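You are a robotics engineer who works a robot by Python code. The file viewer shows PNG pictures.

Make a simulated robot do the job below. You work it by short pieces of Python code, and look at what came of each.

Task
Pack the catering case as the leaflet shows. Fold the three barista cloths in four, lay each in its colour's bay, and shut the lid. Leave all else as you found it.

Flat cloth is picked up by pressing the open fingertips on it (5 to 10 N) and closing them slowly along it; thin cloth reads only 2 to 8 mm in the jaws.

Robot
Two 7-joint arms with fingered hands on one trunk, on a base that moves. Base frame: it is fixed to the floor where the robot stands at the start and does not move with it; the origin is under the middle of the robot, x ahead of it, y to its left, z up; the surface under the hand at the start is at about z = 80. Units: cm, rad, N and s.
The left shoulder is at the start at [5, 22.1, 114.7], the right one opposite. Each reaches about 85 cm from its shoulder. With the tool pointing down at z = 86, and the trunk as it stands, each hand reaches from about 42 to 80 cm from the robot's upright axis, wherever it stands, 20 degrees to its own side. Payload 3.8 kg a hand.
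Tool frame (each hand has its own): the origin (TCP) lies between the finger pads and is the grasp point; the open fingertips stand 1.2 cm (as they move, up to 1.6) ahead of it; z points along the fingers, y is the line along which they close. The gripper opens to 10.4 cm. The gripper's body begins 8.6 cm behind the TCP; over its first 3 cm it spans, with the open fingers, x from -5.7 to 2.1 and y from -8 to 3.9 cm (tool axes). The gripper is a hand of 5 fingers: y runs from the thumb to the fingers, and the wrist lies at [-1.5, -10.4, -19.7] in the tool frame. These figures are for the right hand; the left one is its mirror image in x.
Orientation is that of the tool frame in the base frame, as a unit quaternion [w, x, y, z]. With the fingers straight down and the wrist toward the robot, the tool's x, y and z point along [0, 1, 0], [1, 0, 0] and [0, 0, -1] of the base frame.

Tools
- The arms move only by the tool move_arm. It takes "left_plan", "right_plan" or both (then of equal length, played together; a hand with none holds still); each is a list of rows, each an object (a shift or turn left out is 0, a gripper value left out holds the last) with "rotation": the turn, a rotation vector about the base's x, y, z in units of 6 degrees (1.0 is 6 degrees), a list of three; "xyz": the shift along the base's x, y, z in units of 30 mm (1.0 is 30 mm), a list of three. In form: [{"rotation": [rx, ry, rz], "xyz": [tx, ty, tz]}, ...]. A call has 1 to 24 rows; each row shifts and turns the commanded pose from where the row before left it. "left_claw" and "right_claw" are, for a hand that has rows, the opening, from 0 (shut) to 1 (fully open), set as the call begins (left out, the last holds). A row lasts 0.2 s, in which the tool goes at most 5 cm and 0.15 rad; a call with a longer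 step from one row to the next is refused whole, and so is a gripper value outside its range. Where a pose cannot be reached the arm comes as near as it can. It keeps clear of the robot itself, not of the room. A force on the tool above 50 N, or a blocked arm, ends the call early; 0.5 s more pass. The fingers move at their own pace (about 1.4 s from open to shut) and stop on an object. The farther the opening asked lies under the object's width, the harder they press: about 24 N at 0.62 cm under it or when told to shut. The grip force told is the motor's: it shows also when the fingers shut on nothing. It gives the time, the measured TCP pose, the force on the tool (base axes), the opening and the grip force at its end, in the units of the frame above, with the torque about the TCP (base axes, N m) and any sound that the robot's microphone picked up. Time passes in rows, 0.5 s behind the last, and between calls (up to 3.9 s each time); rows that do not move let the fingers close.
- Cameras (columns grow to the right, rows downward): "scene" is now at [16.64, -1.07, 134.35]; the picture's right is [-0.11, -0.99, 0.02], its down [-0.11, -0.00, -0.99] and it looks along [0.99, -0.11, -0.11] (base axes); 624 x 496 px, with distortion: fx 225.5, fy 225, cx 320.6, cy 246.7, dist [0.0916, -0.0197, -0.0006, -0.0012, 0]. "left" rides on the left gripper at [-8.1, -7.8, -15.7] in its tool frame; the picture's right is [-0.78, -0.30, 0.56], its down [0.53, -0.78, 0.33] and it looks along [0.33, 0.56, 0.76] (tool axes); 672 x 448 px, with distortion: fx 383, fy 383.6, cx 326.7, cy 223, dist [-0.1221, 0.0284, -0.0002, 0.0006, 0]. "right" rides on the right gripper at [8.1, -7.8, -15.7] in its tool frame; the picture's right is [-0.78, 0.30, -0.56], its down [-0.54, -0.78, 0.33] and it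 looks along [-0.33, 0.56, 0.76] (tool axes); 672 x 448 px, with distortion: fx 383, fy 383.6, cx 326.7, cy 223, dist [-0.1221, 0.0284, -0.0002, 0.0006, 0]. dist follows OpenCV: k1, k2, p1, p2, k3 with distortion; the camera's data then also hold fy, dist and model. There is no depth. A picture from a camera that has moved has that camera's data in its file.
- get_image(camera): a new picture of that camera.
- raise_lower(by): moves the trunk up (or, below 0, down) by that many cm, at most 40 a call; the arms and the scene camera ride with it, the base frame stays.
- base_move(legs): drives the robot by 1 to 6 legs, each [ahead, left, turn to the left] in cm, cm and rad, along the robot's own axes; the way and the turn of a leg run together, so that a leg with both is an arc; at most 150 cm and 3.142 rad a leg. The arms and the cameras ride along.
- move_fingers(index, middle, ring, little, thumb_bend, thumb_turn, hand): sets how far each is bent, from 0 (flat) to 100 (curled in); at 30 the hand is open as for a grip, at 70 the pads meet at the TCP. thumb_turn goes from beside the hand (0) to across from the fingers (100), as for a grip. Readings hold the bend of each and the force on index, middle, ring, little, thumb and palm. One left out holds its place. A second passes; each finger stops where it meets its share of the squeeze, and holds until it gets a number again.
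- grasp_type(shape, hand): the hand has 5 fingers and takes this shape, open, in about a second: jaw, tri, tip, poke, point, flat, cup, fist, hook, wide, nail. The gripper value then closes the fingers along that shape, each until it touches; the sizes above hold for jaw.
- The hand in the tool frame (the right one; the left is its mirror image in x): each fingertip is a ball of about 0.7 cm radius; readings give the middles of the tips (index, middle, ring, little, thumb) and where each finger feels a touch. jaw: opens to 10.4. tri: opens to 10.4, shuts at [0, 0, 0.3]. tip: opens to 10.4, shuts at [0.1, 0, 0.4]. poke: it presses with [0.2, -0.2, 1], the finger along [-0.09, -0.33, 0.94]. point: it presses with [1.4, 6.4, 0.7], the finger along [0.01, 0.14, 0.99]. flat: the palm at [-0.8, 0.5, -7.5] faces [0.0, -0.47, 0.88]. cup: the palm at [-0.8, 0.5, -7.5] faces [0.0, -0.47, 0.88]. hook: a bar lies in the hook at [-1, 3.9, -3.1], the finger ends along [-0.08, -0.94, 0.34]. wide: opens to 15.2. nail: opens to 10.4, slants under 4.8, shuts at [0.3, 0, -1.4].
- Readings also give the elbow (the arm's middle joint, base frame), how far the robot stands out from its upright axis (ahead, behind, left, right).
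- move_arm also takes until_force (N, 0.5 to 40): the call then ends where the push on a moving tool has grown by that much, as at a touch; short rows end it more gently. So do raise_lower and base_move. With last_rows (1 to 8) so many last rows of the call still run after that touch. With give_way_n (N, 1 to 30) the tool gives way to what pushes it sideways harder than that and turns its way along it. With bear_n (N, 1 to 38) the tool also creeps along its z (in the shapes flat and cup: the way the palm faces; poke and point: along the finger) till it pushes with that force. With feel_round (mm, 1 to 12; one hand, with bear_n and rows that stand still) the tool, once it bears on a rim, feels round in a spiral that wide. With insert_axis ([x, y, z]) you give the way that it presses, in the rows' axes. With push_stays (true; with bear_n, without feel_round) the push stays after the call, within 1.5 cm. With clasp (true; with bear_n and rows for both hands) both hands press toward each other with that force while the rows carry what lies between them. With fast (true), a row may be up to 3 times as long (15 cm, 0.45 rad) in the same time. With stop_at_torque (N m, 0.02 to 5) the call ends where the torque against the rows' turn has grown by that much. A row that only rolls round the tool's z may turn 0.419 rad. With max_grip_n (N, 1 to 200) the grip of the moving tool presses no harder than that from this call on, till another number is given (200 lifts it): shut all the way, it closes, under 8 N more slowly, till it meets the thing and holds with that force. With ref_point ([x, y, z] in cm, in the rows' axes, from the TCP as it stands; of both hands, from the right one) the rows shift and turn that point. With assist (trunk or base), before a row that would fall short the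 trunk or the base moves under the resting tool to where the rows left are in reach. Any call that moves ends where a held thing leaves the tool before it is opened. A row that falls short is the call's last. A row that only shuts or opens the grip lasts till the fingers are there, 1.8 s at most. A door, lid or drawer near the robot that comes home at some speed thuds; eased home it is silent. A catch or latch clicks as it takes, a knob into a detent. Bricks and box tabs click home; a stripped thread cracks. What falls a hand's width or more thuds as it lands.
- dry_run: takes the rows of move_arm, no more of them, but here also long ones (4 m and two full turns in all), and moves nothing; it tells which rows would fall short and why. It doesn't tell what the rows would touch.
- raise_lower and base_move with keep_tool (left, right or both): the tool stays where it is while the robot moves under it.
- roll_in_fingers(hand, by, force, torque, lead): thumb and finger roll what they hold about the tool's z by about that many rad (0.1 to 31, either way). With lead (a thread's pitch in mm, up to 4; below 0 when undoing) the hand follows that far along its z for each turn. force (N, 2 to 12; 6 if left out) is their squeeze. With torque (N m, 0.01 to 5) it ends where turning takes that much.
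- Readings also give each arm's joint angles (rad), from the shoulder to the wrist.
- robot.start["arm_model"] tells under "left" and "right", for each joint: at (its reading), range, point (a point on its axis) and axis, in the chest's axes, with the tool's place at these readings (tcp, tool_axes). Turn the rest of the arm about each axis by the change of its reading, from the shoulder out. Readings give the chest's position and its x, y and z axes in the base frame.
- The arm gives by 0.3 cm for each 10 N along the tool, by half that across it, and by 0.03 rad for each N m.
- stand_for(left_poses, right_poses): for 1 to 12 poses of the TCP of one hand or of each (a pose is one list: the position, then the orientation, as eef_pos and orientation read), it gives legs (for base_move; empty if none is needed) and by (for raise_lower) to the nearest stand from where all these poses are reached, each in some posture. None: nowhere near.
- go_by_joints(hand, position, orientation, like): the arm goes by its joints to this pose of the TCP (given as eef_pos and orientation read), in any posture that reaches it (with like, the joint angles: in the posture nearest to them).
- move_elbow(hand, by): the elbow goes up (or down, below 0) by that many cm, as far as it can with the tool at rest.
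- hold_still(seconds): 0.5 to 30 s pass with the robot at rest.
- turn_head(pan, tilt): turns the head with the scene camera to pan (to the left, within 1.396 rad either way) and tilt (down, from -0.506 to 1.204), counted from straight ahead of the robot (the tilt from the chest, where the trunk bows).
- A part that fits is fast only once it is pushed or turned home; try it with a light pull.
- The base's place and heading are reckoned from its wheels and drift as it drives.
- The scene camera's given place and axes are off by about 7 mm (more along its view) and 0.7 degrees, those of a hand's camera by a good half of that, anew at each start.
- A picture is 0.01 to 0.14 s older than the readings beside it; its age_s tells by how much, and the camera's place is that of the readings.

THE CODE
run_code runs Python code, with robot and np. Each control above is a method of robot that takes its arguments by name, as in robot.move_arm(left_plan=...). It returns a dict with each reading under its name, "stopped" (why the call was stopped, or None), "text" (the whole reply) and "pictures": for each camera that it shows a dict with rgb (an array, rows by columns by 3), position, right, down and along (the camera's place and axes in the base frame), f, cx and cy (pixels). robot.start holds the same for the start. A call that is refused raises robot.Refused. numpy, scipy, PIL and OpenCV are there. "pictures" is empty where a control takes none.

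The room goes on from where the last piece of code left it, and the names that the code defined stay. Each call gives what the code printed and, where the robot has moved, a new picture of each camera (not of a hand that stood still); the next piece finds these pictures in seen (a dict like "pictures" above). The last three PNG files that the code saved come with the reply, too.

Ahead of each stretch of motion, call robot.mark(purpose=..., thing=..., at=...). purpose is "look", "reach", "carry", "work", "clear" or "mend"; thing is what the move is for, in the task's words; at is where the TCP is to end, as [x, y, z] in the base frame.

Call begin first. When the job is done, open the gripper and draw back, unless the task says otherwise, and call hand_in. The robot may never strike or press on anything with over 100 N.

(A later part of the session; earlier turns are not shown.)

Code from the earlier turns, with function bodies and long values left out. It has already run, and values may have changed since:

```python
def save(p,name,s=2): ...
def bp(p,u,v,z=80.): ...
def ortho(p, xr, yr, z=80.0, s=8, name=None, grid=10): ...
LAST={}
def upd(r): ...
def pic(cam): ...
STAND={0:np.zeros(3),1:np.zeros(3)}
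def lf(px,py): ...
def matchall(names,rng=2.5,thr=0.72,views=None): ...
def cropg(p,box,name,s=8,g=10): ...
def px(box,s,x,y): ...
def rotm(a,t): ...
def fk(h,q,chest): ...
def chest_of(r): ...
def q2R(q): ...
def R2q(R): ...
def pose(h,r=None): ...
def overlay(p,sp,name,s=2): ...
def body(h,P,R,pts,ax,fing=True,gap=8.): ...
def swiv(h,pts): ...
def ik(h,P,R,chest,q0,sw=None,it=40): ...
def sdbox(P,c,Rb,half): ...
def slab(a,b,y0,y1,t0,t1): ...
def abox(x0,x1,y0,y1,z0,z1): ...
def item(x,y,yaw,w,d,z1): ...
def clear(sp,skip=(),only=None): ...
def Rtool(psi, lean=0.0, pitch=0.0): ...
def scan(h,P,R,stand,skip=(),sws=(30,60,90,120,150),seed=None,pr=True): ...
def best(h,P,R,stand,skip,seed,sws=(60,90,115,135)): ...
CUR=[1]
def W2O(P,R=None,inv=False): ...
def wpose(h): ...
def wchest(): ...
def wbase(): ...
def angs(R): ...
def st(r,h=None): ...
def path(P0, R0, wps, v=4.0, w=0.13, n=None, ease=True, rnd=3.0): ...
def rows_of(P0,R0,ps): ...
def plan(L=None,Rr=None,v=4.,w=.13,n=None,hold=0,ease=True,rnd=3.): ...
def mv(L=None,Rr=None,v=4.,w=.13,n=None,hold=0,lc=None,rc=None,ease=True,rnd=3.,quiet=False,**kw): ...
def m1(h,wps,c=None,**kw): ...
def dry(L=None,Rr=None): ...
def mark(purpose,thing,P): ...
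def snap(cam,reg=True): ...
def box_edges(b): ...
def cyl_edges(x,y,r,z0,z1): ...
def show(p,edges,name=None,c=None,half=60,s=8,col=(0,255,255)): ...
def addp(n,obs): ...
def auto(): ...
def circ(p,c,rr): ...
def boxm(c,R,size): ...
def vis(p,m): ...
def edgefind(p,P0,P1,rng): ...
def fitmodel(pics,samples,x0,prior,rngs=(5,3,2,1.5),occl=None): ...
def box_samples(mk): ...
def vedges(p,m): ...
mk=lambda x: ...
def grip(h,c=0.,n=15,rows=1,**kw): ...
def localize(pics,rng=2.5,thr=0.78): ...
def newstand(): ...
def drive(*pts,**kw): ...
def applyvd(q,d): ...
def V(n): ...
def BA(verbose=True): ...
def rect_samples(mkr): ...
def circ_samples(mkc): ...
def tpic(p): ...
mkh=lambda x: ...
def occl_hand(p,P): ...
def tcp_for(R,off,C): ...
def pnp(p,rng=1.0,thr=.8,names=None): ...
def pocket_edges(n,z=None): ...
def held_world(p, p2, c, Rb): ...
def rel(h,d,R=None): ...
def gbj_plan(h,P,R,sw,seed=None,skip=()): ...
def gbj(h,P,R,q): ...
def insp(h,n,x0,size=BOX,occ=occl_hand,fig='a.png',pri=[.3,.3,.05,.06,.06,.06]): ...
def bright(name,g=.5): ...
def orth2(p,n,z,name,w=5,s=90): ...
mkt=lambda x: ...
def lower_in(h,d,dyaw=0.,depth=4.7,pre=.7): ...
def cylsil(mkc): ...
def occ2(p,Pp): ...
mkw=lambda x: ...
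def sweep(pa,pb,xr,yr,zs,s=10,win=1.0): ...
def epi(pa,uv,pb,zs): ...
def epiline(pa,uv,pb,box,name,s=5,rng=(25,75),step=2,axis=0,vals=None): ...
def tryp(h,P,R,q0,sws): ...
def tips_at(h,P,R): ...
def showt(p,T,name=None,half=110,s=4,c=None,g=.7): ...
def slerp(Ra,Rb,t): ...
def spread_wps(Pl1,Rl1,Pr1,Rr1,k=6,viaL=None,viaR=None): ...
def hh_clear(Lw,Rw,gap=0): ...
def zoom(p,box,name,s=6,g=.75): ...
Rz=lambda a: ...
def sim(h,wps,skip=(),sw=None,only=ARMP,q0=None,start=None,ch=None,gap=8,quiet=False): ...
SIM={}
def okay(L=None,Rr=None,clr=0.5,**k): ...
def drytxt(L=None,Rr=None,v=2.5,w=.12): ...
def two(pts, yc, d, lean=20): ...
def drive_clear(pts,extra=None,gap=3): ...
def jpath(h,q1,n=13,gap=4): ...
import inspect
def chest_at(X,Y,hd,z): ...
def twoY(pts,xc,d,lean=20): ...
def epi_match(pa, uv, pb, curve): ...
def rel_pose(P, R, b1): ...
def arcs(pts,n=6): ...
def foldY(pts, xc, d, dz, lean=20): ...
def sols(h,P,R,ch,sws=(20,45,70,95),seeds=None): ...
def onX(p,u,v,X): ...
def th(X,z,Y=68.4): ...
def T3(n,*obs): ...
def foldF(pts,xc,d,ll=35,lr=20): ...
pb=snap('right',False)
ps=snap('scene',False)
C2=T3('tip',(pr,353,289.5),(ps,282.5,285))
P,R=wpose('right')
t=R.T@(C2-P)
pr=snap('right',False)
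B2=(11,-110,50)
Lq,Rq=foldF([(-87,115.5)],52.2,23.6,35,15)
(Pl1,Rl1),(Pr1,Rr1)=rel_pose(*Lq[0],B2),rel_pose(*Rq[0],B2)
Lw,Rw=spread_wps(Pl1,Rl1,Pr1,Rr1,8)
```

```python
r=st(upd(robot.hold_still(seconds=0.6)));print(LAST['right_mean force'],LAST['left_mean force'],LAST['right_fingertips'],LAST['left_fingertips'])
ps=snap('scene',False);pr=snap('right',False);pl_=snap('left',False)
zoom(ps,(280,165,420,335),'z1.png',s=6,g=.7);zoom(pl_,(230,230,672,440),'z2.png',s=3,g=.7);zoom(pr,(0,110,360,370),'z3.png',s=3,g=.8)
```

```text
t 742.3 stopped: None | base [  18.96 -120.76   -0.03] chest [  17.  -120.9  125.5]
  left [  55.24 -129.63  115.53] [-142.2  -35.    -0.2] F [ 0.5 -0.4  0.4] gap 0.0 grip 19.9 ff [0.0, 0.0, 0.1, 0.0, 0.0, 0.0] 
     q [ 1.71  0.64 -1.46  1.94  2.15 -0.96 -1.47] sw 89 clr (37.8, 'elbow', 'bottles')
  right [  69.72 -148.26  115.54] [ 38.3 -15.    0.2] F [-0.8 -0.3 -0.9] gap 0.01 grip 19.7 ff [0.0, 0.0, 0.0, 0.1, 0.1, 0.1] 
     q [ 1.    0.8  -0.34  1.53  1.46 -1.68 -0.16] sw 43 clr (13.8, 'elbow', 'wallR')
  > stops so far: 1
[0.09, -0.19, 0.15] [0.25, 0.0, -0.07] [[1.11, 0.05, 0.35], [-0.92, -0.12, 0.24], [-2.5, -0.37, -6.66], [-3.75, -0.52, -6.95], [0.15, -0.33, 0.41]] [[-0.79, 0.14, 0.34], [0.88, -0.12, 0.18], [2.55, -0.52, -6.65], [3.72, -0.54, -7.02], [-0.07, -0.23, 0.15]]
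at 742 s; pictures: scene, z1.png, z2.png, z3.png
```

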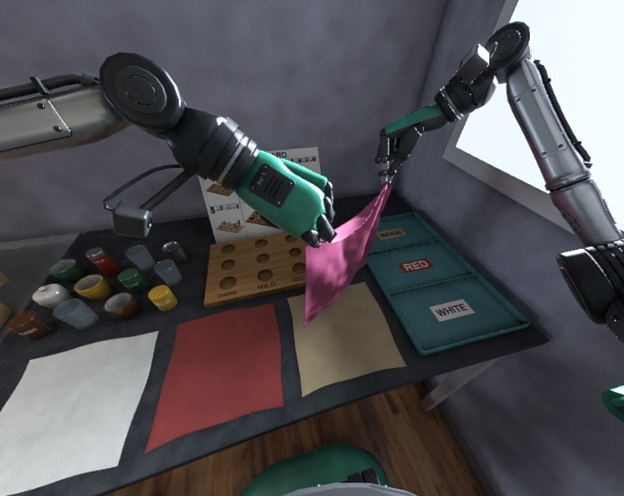

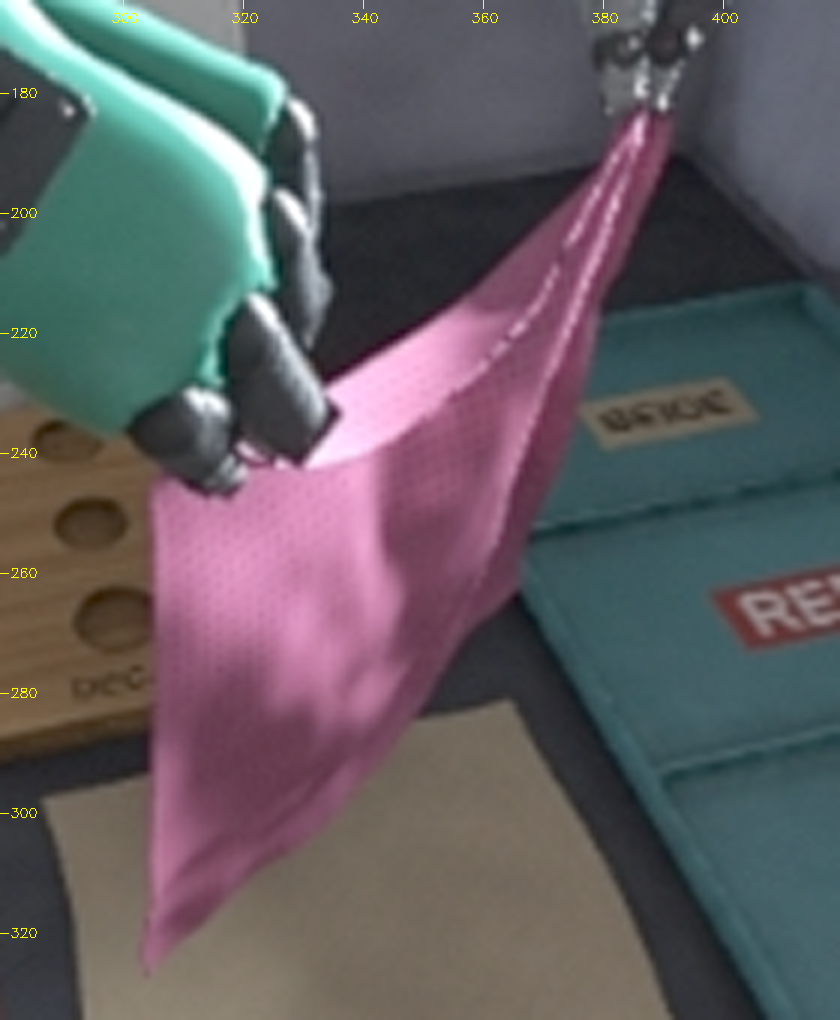

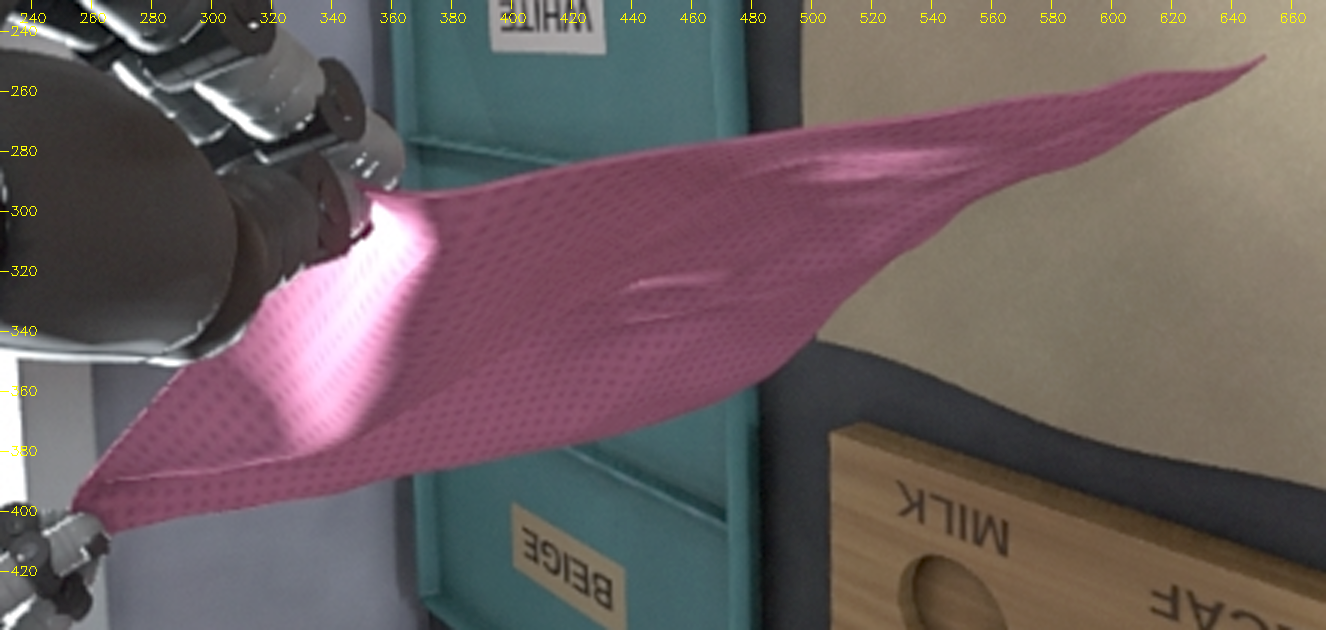

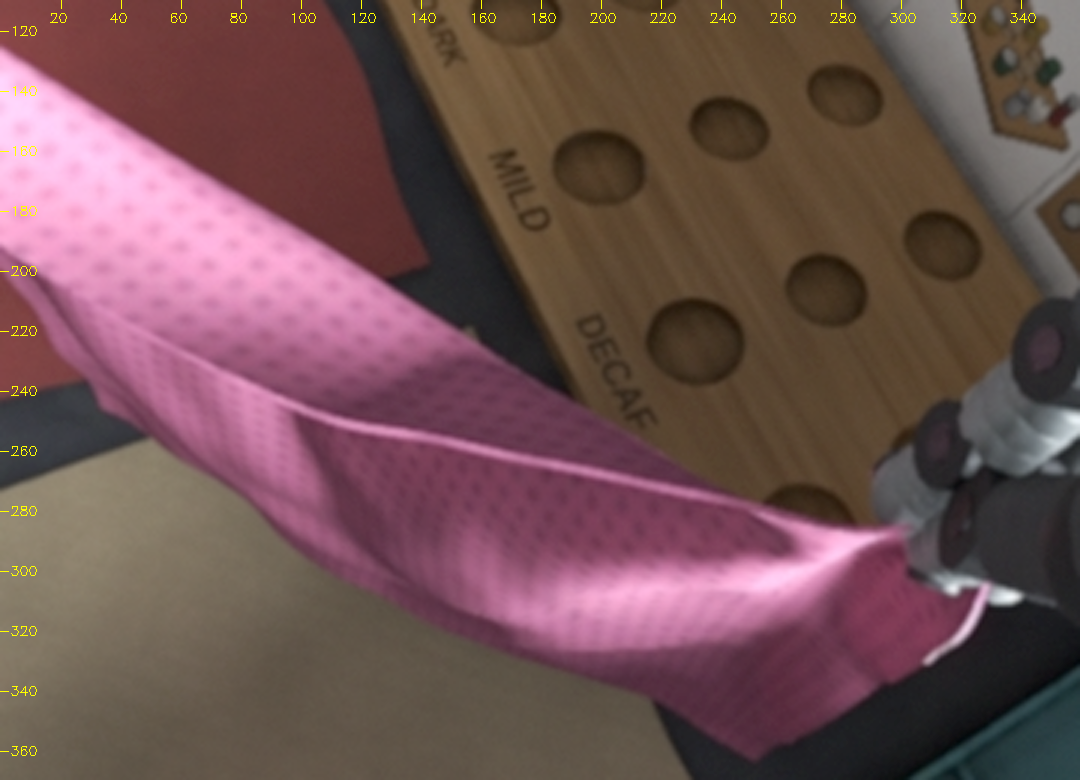

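```python
Pl,Rl=wpose('left');Pr,Rr_=wpose('right')
A=T3('low left',(ps,304,327),(pl_,651,249));B=T3('low right',(ps,366,263),(pr,251,362));print(A-Pl,B-Pr,np.linalg.norm(A-B),np.linalg.norm(A-Pl),np.linalg.norm(B-Pr))
hem=[(322,242),(335,242),(350,235),(362,225),(372,210),(385,187)]
pts_=[Pl]
for uv in[(30,212),(105,248),(170,261),(235,276)]:
    X=epi_match(pr,uv,ps,hem);print(X);pts_.append(X[0])
pts_.append(Pr);print('hem length',sum(np.linalg.norm(pts_[i+1]-pts_[i]) for i in range(5)))
```

```text
low left [  54.9 -127.    89.1] [[-0.1, 0.2], [-0.5, 0.3]]
low right [  70.4 -149.    88.1] [[-0.4, -0.2], [-0.4, 1.2]]
[ -0.3    2.6  -26.44] [  0.73  -0.77 -27.48] 26.942891721136117 26.572783246408836 27.498449134193645
(array([  58.3, -137.8,  112.3]), np.float64(0.1), array([354., 232.]))
(array([  61.1, -140.7,  111.1]), np.float64(0.5), array([362., 225.]))
(array([  64.7, -141.2,  106.7]), np.float64(0.1), array([355., 231.]))
(array([  70. , -142.5,  100.7]), np.float64(0.0), array([349., 235.]))
hem length 43.24929213382348
at 742 s; pictures: none, as the robot has not moved
```

```python
Lq,Rq=foldF([(-87,115.5)],52.2,25.6,35,15)
Lw=[rel_pose(Lq[0][0]-[0,0,.45],Lq[0][1],B2)];Rw=[rel_pose(Rq[0][0]+[0,0,.45],Rq[0][1],B2)]
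pts=[(B2[0],B2[1],np.radians(B2[2]))]
sp_=[(np.array([x,y,z]),1.5,'cloth') for x,y in((55,-127),(62.5,-138),(70.5,-149.5)) for z in(89.5,100,110)]
cl=drive_clear(arcs(pts),sp_,gap=0);print(np.round(arcs(pts,4),1))
if okay(Lw,Rw,gap=0):
    mark('work','spread the pink cloth',Rw[0][0])
    mv(Lw,Rw,v=.6)
```

```text
drive clearance (2.7, 'cloth', 'bottles', array([  13. , -111.2,    0.7]))
[[  17.9 -117.5    0.2]
 [  16.2 -114.5    0.4]
 [  13.9 -111.9    0.6]
 [  11.  -110.     0.9]]
sim left worst (37.8, 'hand', 'table', array([  54.6, -128.9,  115. ])) err 0.0 margin 0.53 min|q6| 0.94 q [ 1.7   0.68 -1.46  1.99  2.14 -0.94 -1.47] sw 89
sim right worst (14.0, 'elbow', 'wallR', array([  70.4, -149. ,  116. ])) err 0.0 margin 0.32 min|q6| 1.69 q [ 1.03  0.79 -0.35  1.48  1.45 -1.69 -0.19] sw 42
t 743.5 stopped: None | base [  18.96 -120.76   -0.03] chest [  17.1 -120.9  125.9]
  left [  54.74 -129.02  115.02] [-141.7  -35.2   -0.2] F [ 2.4 -2.9 -0.4] gap 0.0 grip 19.8 ff [0.1, 0.0, 0.0, 0.0, 0.1, 0.0] 
     q [ 1.7   0.67 -1.48  1.98  2.14 -0.93 -1.47] sw 90 clr (37.8, 'hand', 'table')
  right [  70.54 -148.94  115.86] [ 38.3 -14.9  -0.3] F [-2.7  3.3  0. ] gap 0.01 grip 19.8 ff [0.0, 0.0, 0.1, 0.1, 0.1, 0.1] 
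     q [ 1.03  0.79 -0.36  1.48  1.44 -1.68 -0.19] sw 42 clr (14.0, 'elbow', 'wallR')
  > left joints allow a turn about the tool's z of: [2.443, -0.698]
  > right joints allow a turn about the tool's z of: [2.793, -1.047]
  > stops so far: 1
at 744 s; pictures: scene, right, left
```

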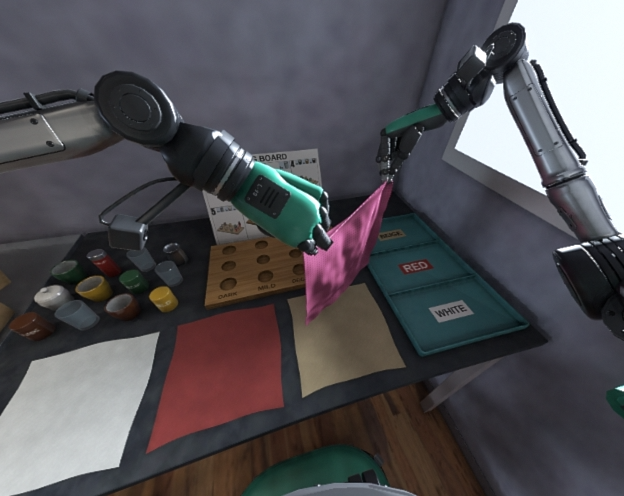

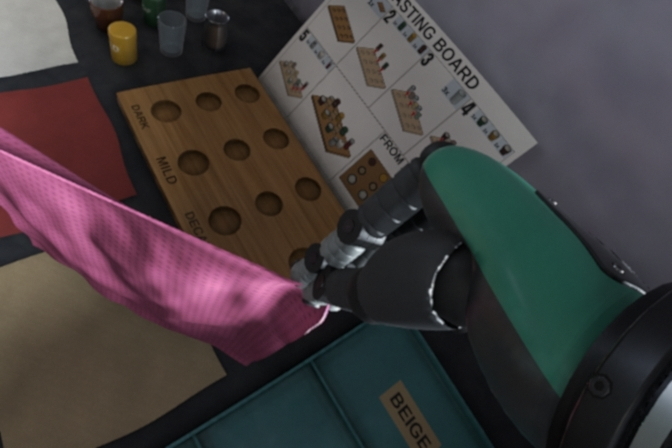

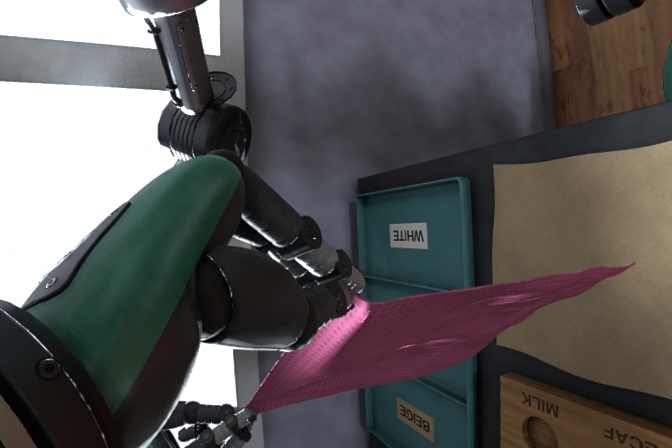

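```python
Lq,Rq=foldF([(-87,115.5)],52.2,25.0,35,15)
Lw=[rel_pose(Lq[0][0]-[0,0,.45],Lq[0][1],B2)];Rw=[rel_pose(Rq[0][0]+[0,0,.45],Rq[0][1],B2)]
if okay(Lw,Rw,gap=0): mv(Lw,Rw,v=.6)
p=V('R221');print('fridge foot',bp(p,548,128,0),bp(p,625,190,0),'wall foot',bp(p,400,25,0))
```

```text
sim left worst (37.8, 'hand', 'table', array([  54.8, -129.1,  115. ])) err 0.0 margin 0.54 min|q6| 0.93 q [ 1.7   0.67 -1.48  1.98  2.15 -0.93 -1.47] sw 89
sim right worst (13.9, 'elbow', 'wallR', array([  70.2, -148.8,  116. ])) err 0.0 margin 0.33 min|q6| 1.68 q [ 1.01  0.8  -0.35  1.5   1.45 -1.68 -0.18] sw 42
t 744.5 stopped: None | base [  18.96 -120.76   -0.03] chest [  17.  -120.9  125.9]
  left [  54.79 -129.07  114.96] [-141.6  -34.6    0.1] F [1.3 0.1 0.3] gap 0.0 grip 19.3 ff [0.0, 0.0, 0.0, 0.1, 0.0, 0.2] 
     q [ 1.7   0.66 -1.48  1.98  2.14 -0.93 -1.46] sw 89 clr (37.8, 'hand', 'table')
  right [  70.21 -148.74  116.1 ] [ 37.8 -15.    0. ] F [-1.4  0.4 -0.7] gap 0.01 grip 19.8 ff [0.1, 0.0, 0.0, 0.0, 0.0, 0.0] 
     q [ 1.01  0.8  -0.35  1.5   1.45 -1.68 -0.18] sw 42 clr (13.8, 'elbow', 'wallR')
  > left joints allow a turn about the tool's z of: [2.443, -0.698]
  > right joints allow a turn about the tool's z of: [2.793, -1.047]
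  > stops so far: 1
fridge foot [ -84.24 -151.25    0.  ] [-145.92 -128.5     0.  ] wall foot [  35.2  -187.65    0.  ]
at 745 s; pictures: scene, right
```

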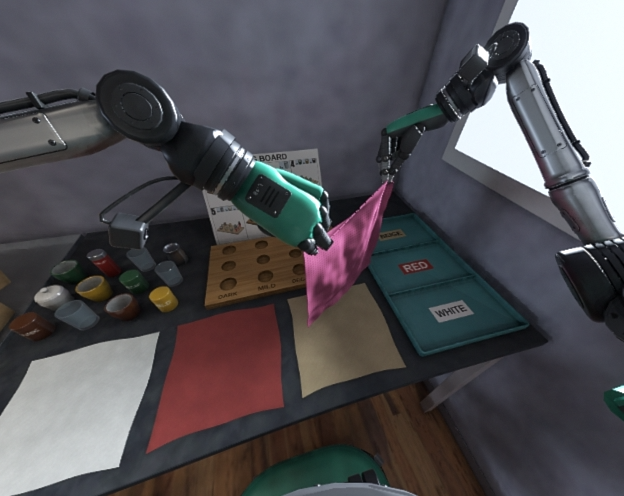

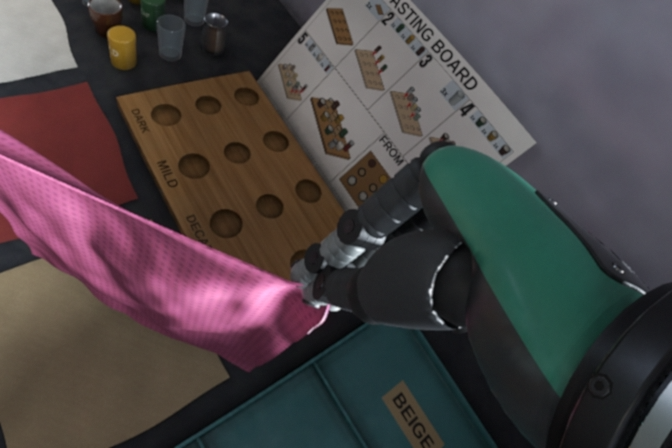

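```python
mark('carry','pink cloth to the fold place',[64.7,-87,116])
drive(*pts)
upd(robot.hold_still(seconds=1.0))
```

```text
t 748.2 stopped: None | base [  11.2  -110.58    0.88] chest [   9.8 -111.6  125.9]
  left [ 39.46 -86.91 115.04] [-89.3 -35.1   0.5] F [ 1.  -0.8  0.3] gap 0.0 grip 19.9 ff [0.0, 0.0, 0.0, 0.0, 0.0, 0.0] 
     q [ 1.7   0.67 -1.48  1.98  2.15 -0.93 -1.47] sw 89 clr (37.9, 'hand', 'table')
  right [ 64.71 -86.66 116.07] [ 90.1 -15.1   0.2] F [-1.2 -0.5  0.8] gap 0.01 grip 20.3 ff [0.0, 0.0, 0.1, 0.0, 0.0, 0.0] 
     q [ 1.01  0.8  -0.35  1.5   1.45 -1.68 -0.17] sw 42 clr (26.6, 'hand', 'bottles')
  > stops so far: 1
at 750 s; pictures: scene, right, left
```

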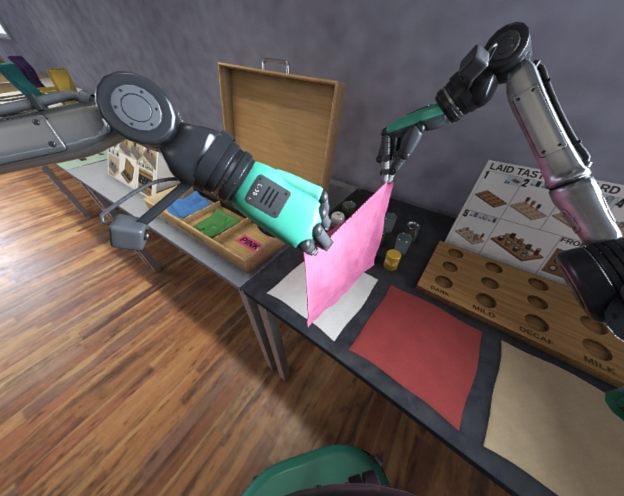

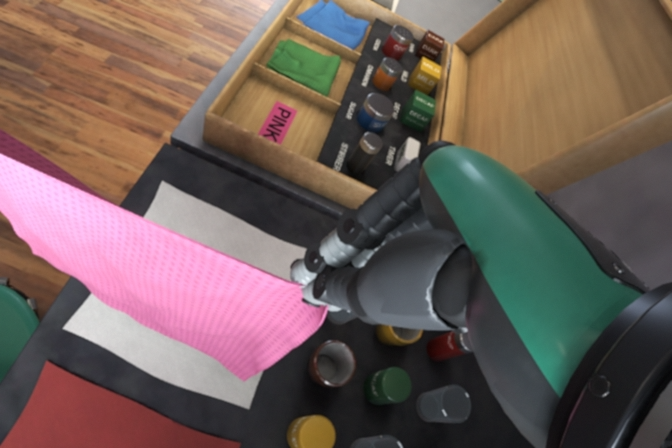

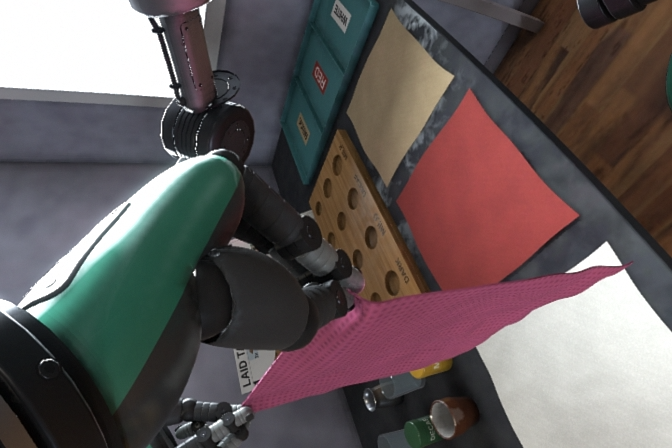

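```python
ps=snap('scene');pl_=snap('left');pr=snap('right')
ortho(ps,(30,90),(-110,-45),80,14,'o3.png',5);ortho(pr,(30,90),(-110,-45),80,14,'o2.png',5);ortho(pl_,(30,90),(-110,-45),80,14,'o1.png',5)
print(STAND[CUR[0]],wbase())
```

```text
[-0.63 -2.48 -0.01] (np.float64(11.210967486621659), np.float64(-110.58170506703465), np.float64(0.8762320384174566))
at 750 s; pictures: o3.png, o2.png, o1.png
```

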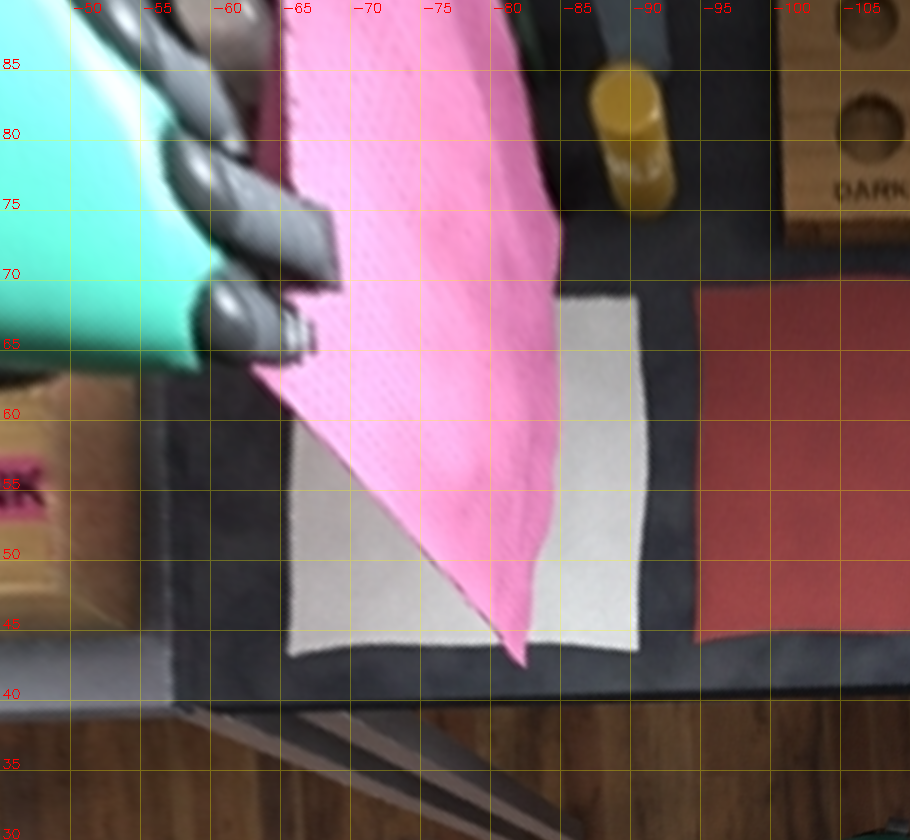

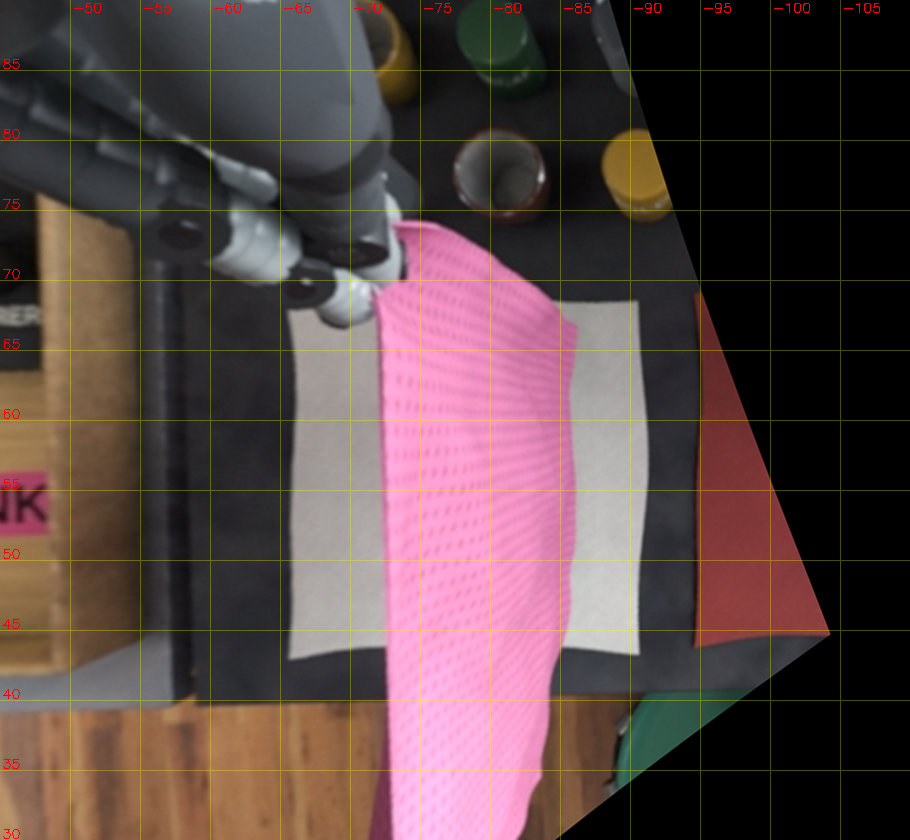

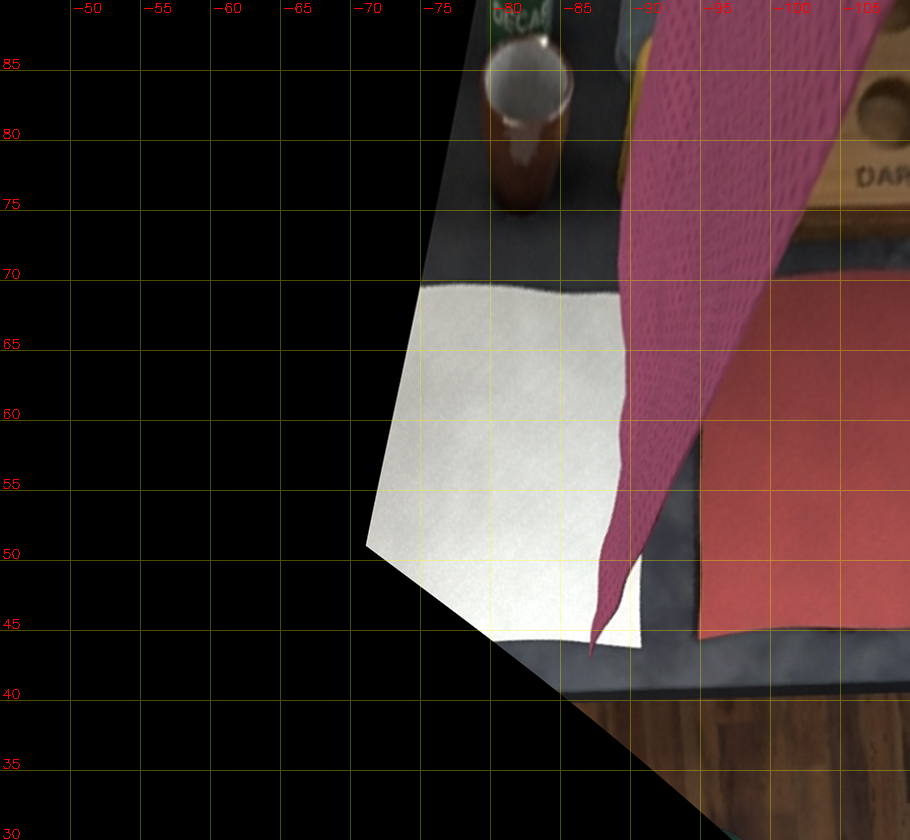

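```python
localize([ps,pl_,pr],3.)
ps=V(ps['name']);pl_=V(pl_['name']);pr=V(pr['name'])
Pl,Pr=wpose('left')[0],wpose('right')[0];print(wbase(),Pl,Pr)
A=T3('low left',(ps,309.5,325),(pl_,634,262));B=T3('low right',(ps,375,265),(pr,245,381));print(A-Pl,B-Pr)
print('edge',bp(pr,165,143,79.9),bp(pr,70,278,79.9),bp(pr,0,385,79.9),bp(pl_,672,268,79.9),bp(pl_,500,87,79.9))
T3('mat corner',(pr,63,329),(pl_,607,242),(ps,336,341));T3('mat corner2',(pr,162,181),(ps,268,292));T3('mat corner3',(pr,250,409),(ps,379,280))
zoom(ps,(290,170,410,340),'z1.png',s=6,g=.8)
```

```text
loc [0.174, -2.914, -0.025] [('S317', 5), ('R319', 8)] med 0.2 max 1.9
(np.float64(12.011390559545095), np.float64(-111.01393290733179), np.float64(0.8617624469422113)) [ 40.45 -87.43 115.18] [ 65.45 -87.17 116.1 ]
low left [ 40.7 -86.7  88.5] [[-0.6, 1.0], [-2.7, 1.8]]
low right [ 66.9 -90.4  88.8] [[-0.8, -0.4], [-0.6, 2.3]]
[  0.22   0.74 -26.72] [  1.48  -3.18 -27.34]
edge [ 41.17 -59.92  79.9 ] [ 41.57 -85.6   79.9 ] [ 41.82 -99.84  79.9 ] [ 41.57 -85.9   79.9 ] [  42.05 -116.15   79.9 ]
mat corner [ 44.7 -91.7  80.2] [[0.8, 1.2], [-1.3, -1.8], [-1.2, -0.3]]
mat corner2 [ 44.8 -67.3  80.9] [[-0.2, 0.4], [-0.2, -0.1]]
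mat corner3 [ 69.8 -92.   80. ] [[-0.4, 1.8], [-0.7, -0.3]]
at 750 s; pictures: z1.png
```

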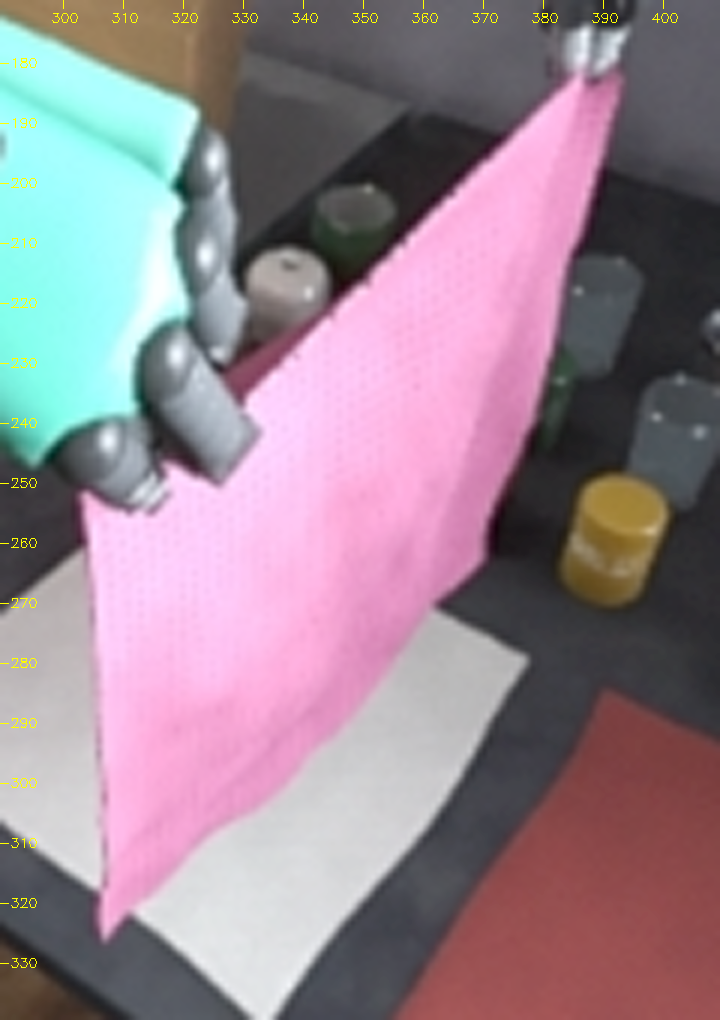

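```python
A=T3('low left',(ps,307,326.5),(pl_,634,262));B=T3('low right',(ps,371,263),(pr,245,381));print(A-Pl,B-Pr)
xl=Pl[0]+(38.6-A[0]);print('xl',xl)
def foldP(pts,xl,d=25.,dz=.7):
    return ([(np.array([xl,y,z-dz]),Rtool(-90,35,0)) for y,z in pts],[(np.array([xl+d,y,z]),Rtool(90,15,0)) for y,z in pts])
ptsP=[(-87.6,108.6),(-81,106.3),(-77,104),(-68.2,94)]
Lw,Rw=foldP(ptsP,xl)
ch=wchest();ch2=(ch[0]+[1,1.2,-6.3],ch[1])
for h,w in(('left',Lw),('right',Rw)):
    P,R=wpose(h);sim(h,w+[(w[-1][0]+[0,-14,-12],w[-1][1])],start=(P-[0,0,6.3],R),ch=ch2,gap=0,skip=('table',))
if abs(xl-38.6)<1.5 and SIM['left']['err']<.3 and SIM['right']['err']<.3:
    mark('work','fold the pink cloth in half',Rw[-1][0])
    st(upd(robot.raise_lower(by=-6.0)))
    if okay(Lw,Rw,gap=0):
        mv(Lw[:1],Rw[:1],v=.7,hold=2,quiet=True)
        mv(Lw[1:],Rw[1:],v=1.3,rnd=1.5)
```

```text
low left [ 40.1 -86.6  89. ] [[0.1, -0.1], [0.4, -0.3]]
low right [ 66.8 -89.7  88.9] [[1.2, 0.6], [0.8, -3.7]]
[ -0.31   0.85 -26.18] [  1.37  -2.57 -27.18]
xl 38.91158211385009
sim left worst (17.0, 'hand', 'cF', array([ 38.9, -70.3,  91.5])) err 0.02 margin 0.44 min|q6| 0.69 q [ 1.2   0.7  -1.7   1.76  1.98 -0.69 -2.01] sw 88
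sim right worst (1.9, 'hand', 'bottles', array([ 63.9, -82.2,  82. ])) err 0.02 margin 0.36 min|q6| 1.16 q [ 0.59  0.67 -0.48  1.35  1.31 -1.16 -0.46] sw 50
t 751.6 stopped: None | base [  12.01 -111.01    0.86] chest [  11.8 -110.9  119.9]
  left [ 40.51 -87.43 109.1 ] [-89.6 -35.1   0.6] F [ 1.  -0.6  0.3] gap 0.0 grip 19.7 ff [0.1, 0.1, 0.0, 0.0, 0.0, 0.1] 
     q [ 1.21  0.49 -0.9   2.02  1.73 -1.33 -1.26] sw 58 clr (32.0, 'hand', 'table')
  right [ 65.52 -87.15 110.13] [ 89.6 -15.2   0. ] F [-1.5  0.2 -0.7] gap 0.01 grip 20.5 ff [0.1, 0.0, 0.0, 0.1, 0.0, 0.1] 
     q [ 1.    0.77 -0.24  1.57  1.41 -1.74 -0.14] sw 38 clr (20.6, 'hand', 'bottles')
  > stops so far: 1
sim left worst (16.2, 'hand', 'table', array([ 38.9, -68.2,  93.3])) err 0.0 margin 0.44 min|q6| 1.32 q [ 0.99  0.64 -0.87  1.53  1.8  -1.41 -2.02] sw 58
sim right worst (6.5, 'hand', 'bottles', array([ 63.9, -68.2,  94. ])) err 0.0 margin 0.29 min|q6| 1.32 q [ 1.15  0.31 -0.54  0.89  1.14 -1.32 -0.41] sw 36
t 759.3 stopped: None | base [  12.01 -111.01    0.86] chest [  11.8 -110.9  119.9]
  left [ 38.91 -68.31  93.23] [-90.2 -35.2  -0.3] F [ 1.3 -0.4  0.3] gap 0.0 grip 19.5 ff [0.1, 0.0, 0.1, 0.0, 0.0, 0.1] 
     q [ 0.97  0.63 -0.85  1.53  1.78 -1.42 -2.02] sw 57 clr (16.3, 'hand', 'table')
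  right [ 63.85 -68.18  93.88] [ 90.1 -14.7   0.2] F [-1.1 -0.6  0.6] gap 0.01 grip 19.8 ff [0.0, 0.0, 0.0, 0.0, 0.1, 0.0] 
     q [ 1.14  0.31 -0.53  0.88  1.13 -1.31 -0.42] sw 35 clr (6.3, 'hand', 'bottles')
  > left joints allow a turn about the tool's z of: [1.745, -1.396]
  > right joints allow a turn about the tool's z of: [1.745, -0.349]
  > stops so far: 1
at 759 s; pictures: scene, right, left
```

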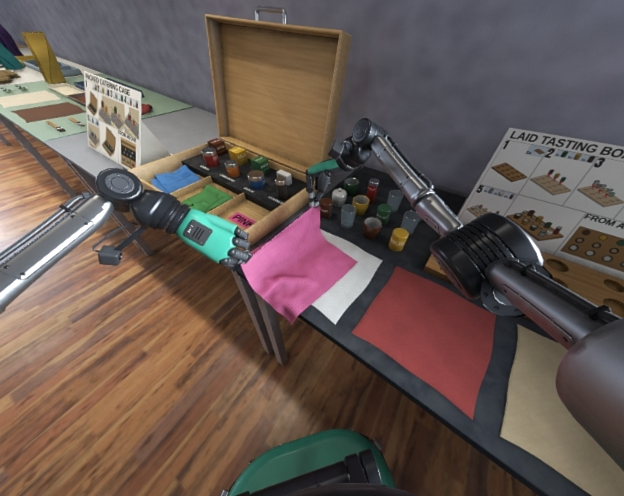

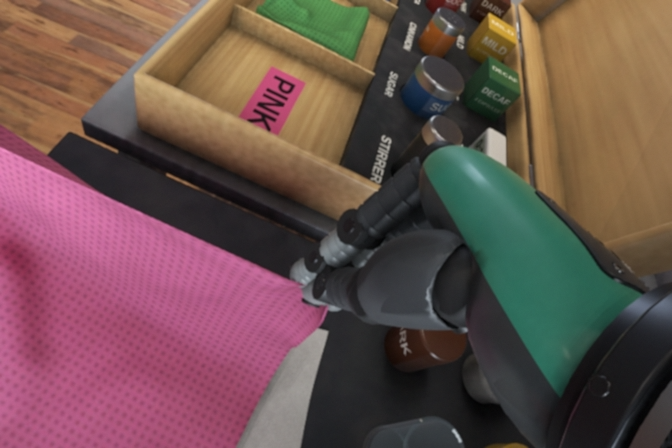

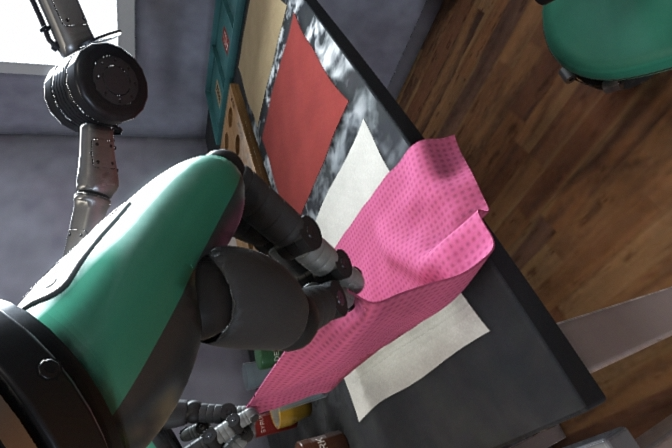

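```python
ps=snap('scene');pl_=snap('left');pr=snap('right')
print(ps['name'],pl_['name'],pr['name'])
st()
import inspect
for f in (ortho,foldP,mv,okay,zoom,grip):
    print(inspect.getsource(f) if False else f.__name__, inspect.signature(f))
```

```text
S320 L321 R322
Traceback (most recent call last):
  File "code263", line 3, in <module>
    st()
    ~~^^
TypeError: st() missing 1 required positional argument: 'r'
at 759 s; pictures: none, as the robot has not moved
```

```python
import inspect
ortho(ps,(30,80),(-100,-55),80.3,16,'o1.png',5)
```

```text
at 759 s; pictures: o1.png
```

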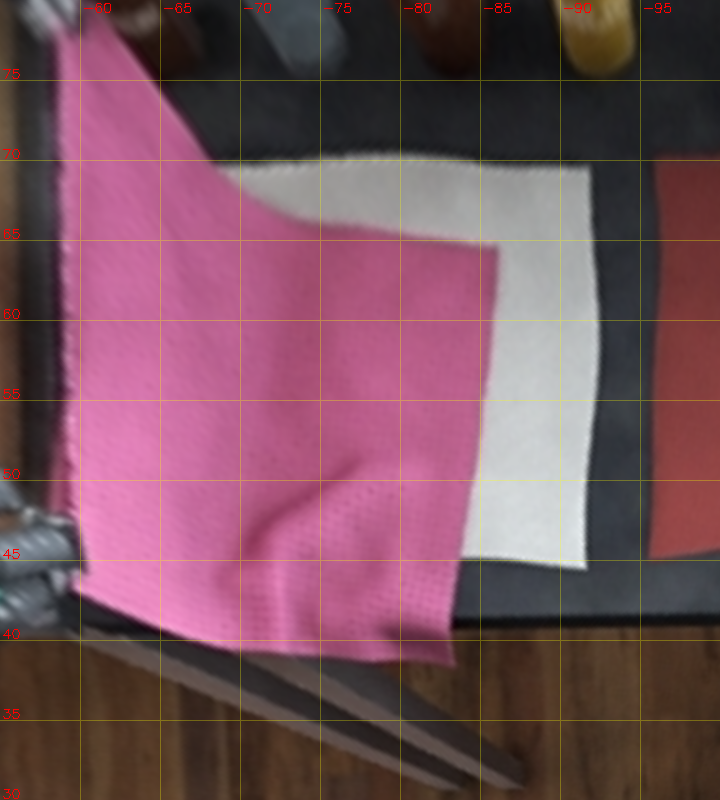

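```python
save(pl_,'a.png');save(pr,'b.png');save(ps,'c.png')
print(wpose('left')[0],wpose('right')[0],wbase())
```

```text
[ 38.91 -68.31  93.23] [ 63.85 -68.18  93.88] (np.float64(12.011390559545095), np.float64(-111.01393290733179), np.float64(0.8617624469422113))
at 759 s; pictures: a.png, b.png, c.png
```

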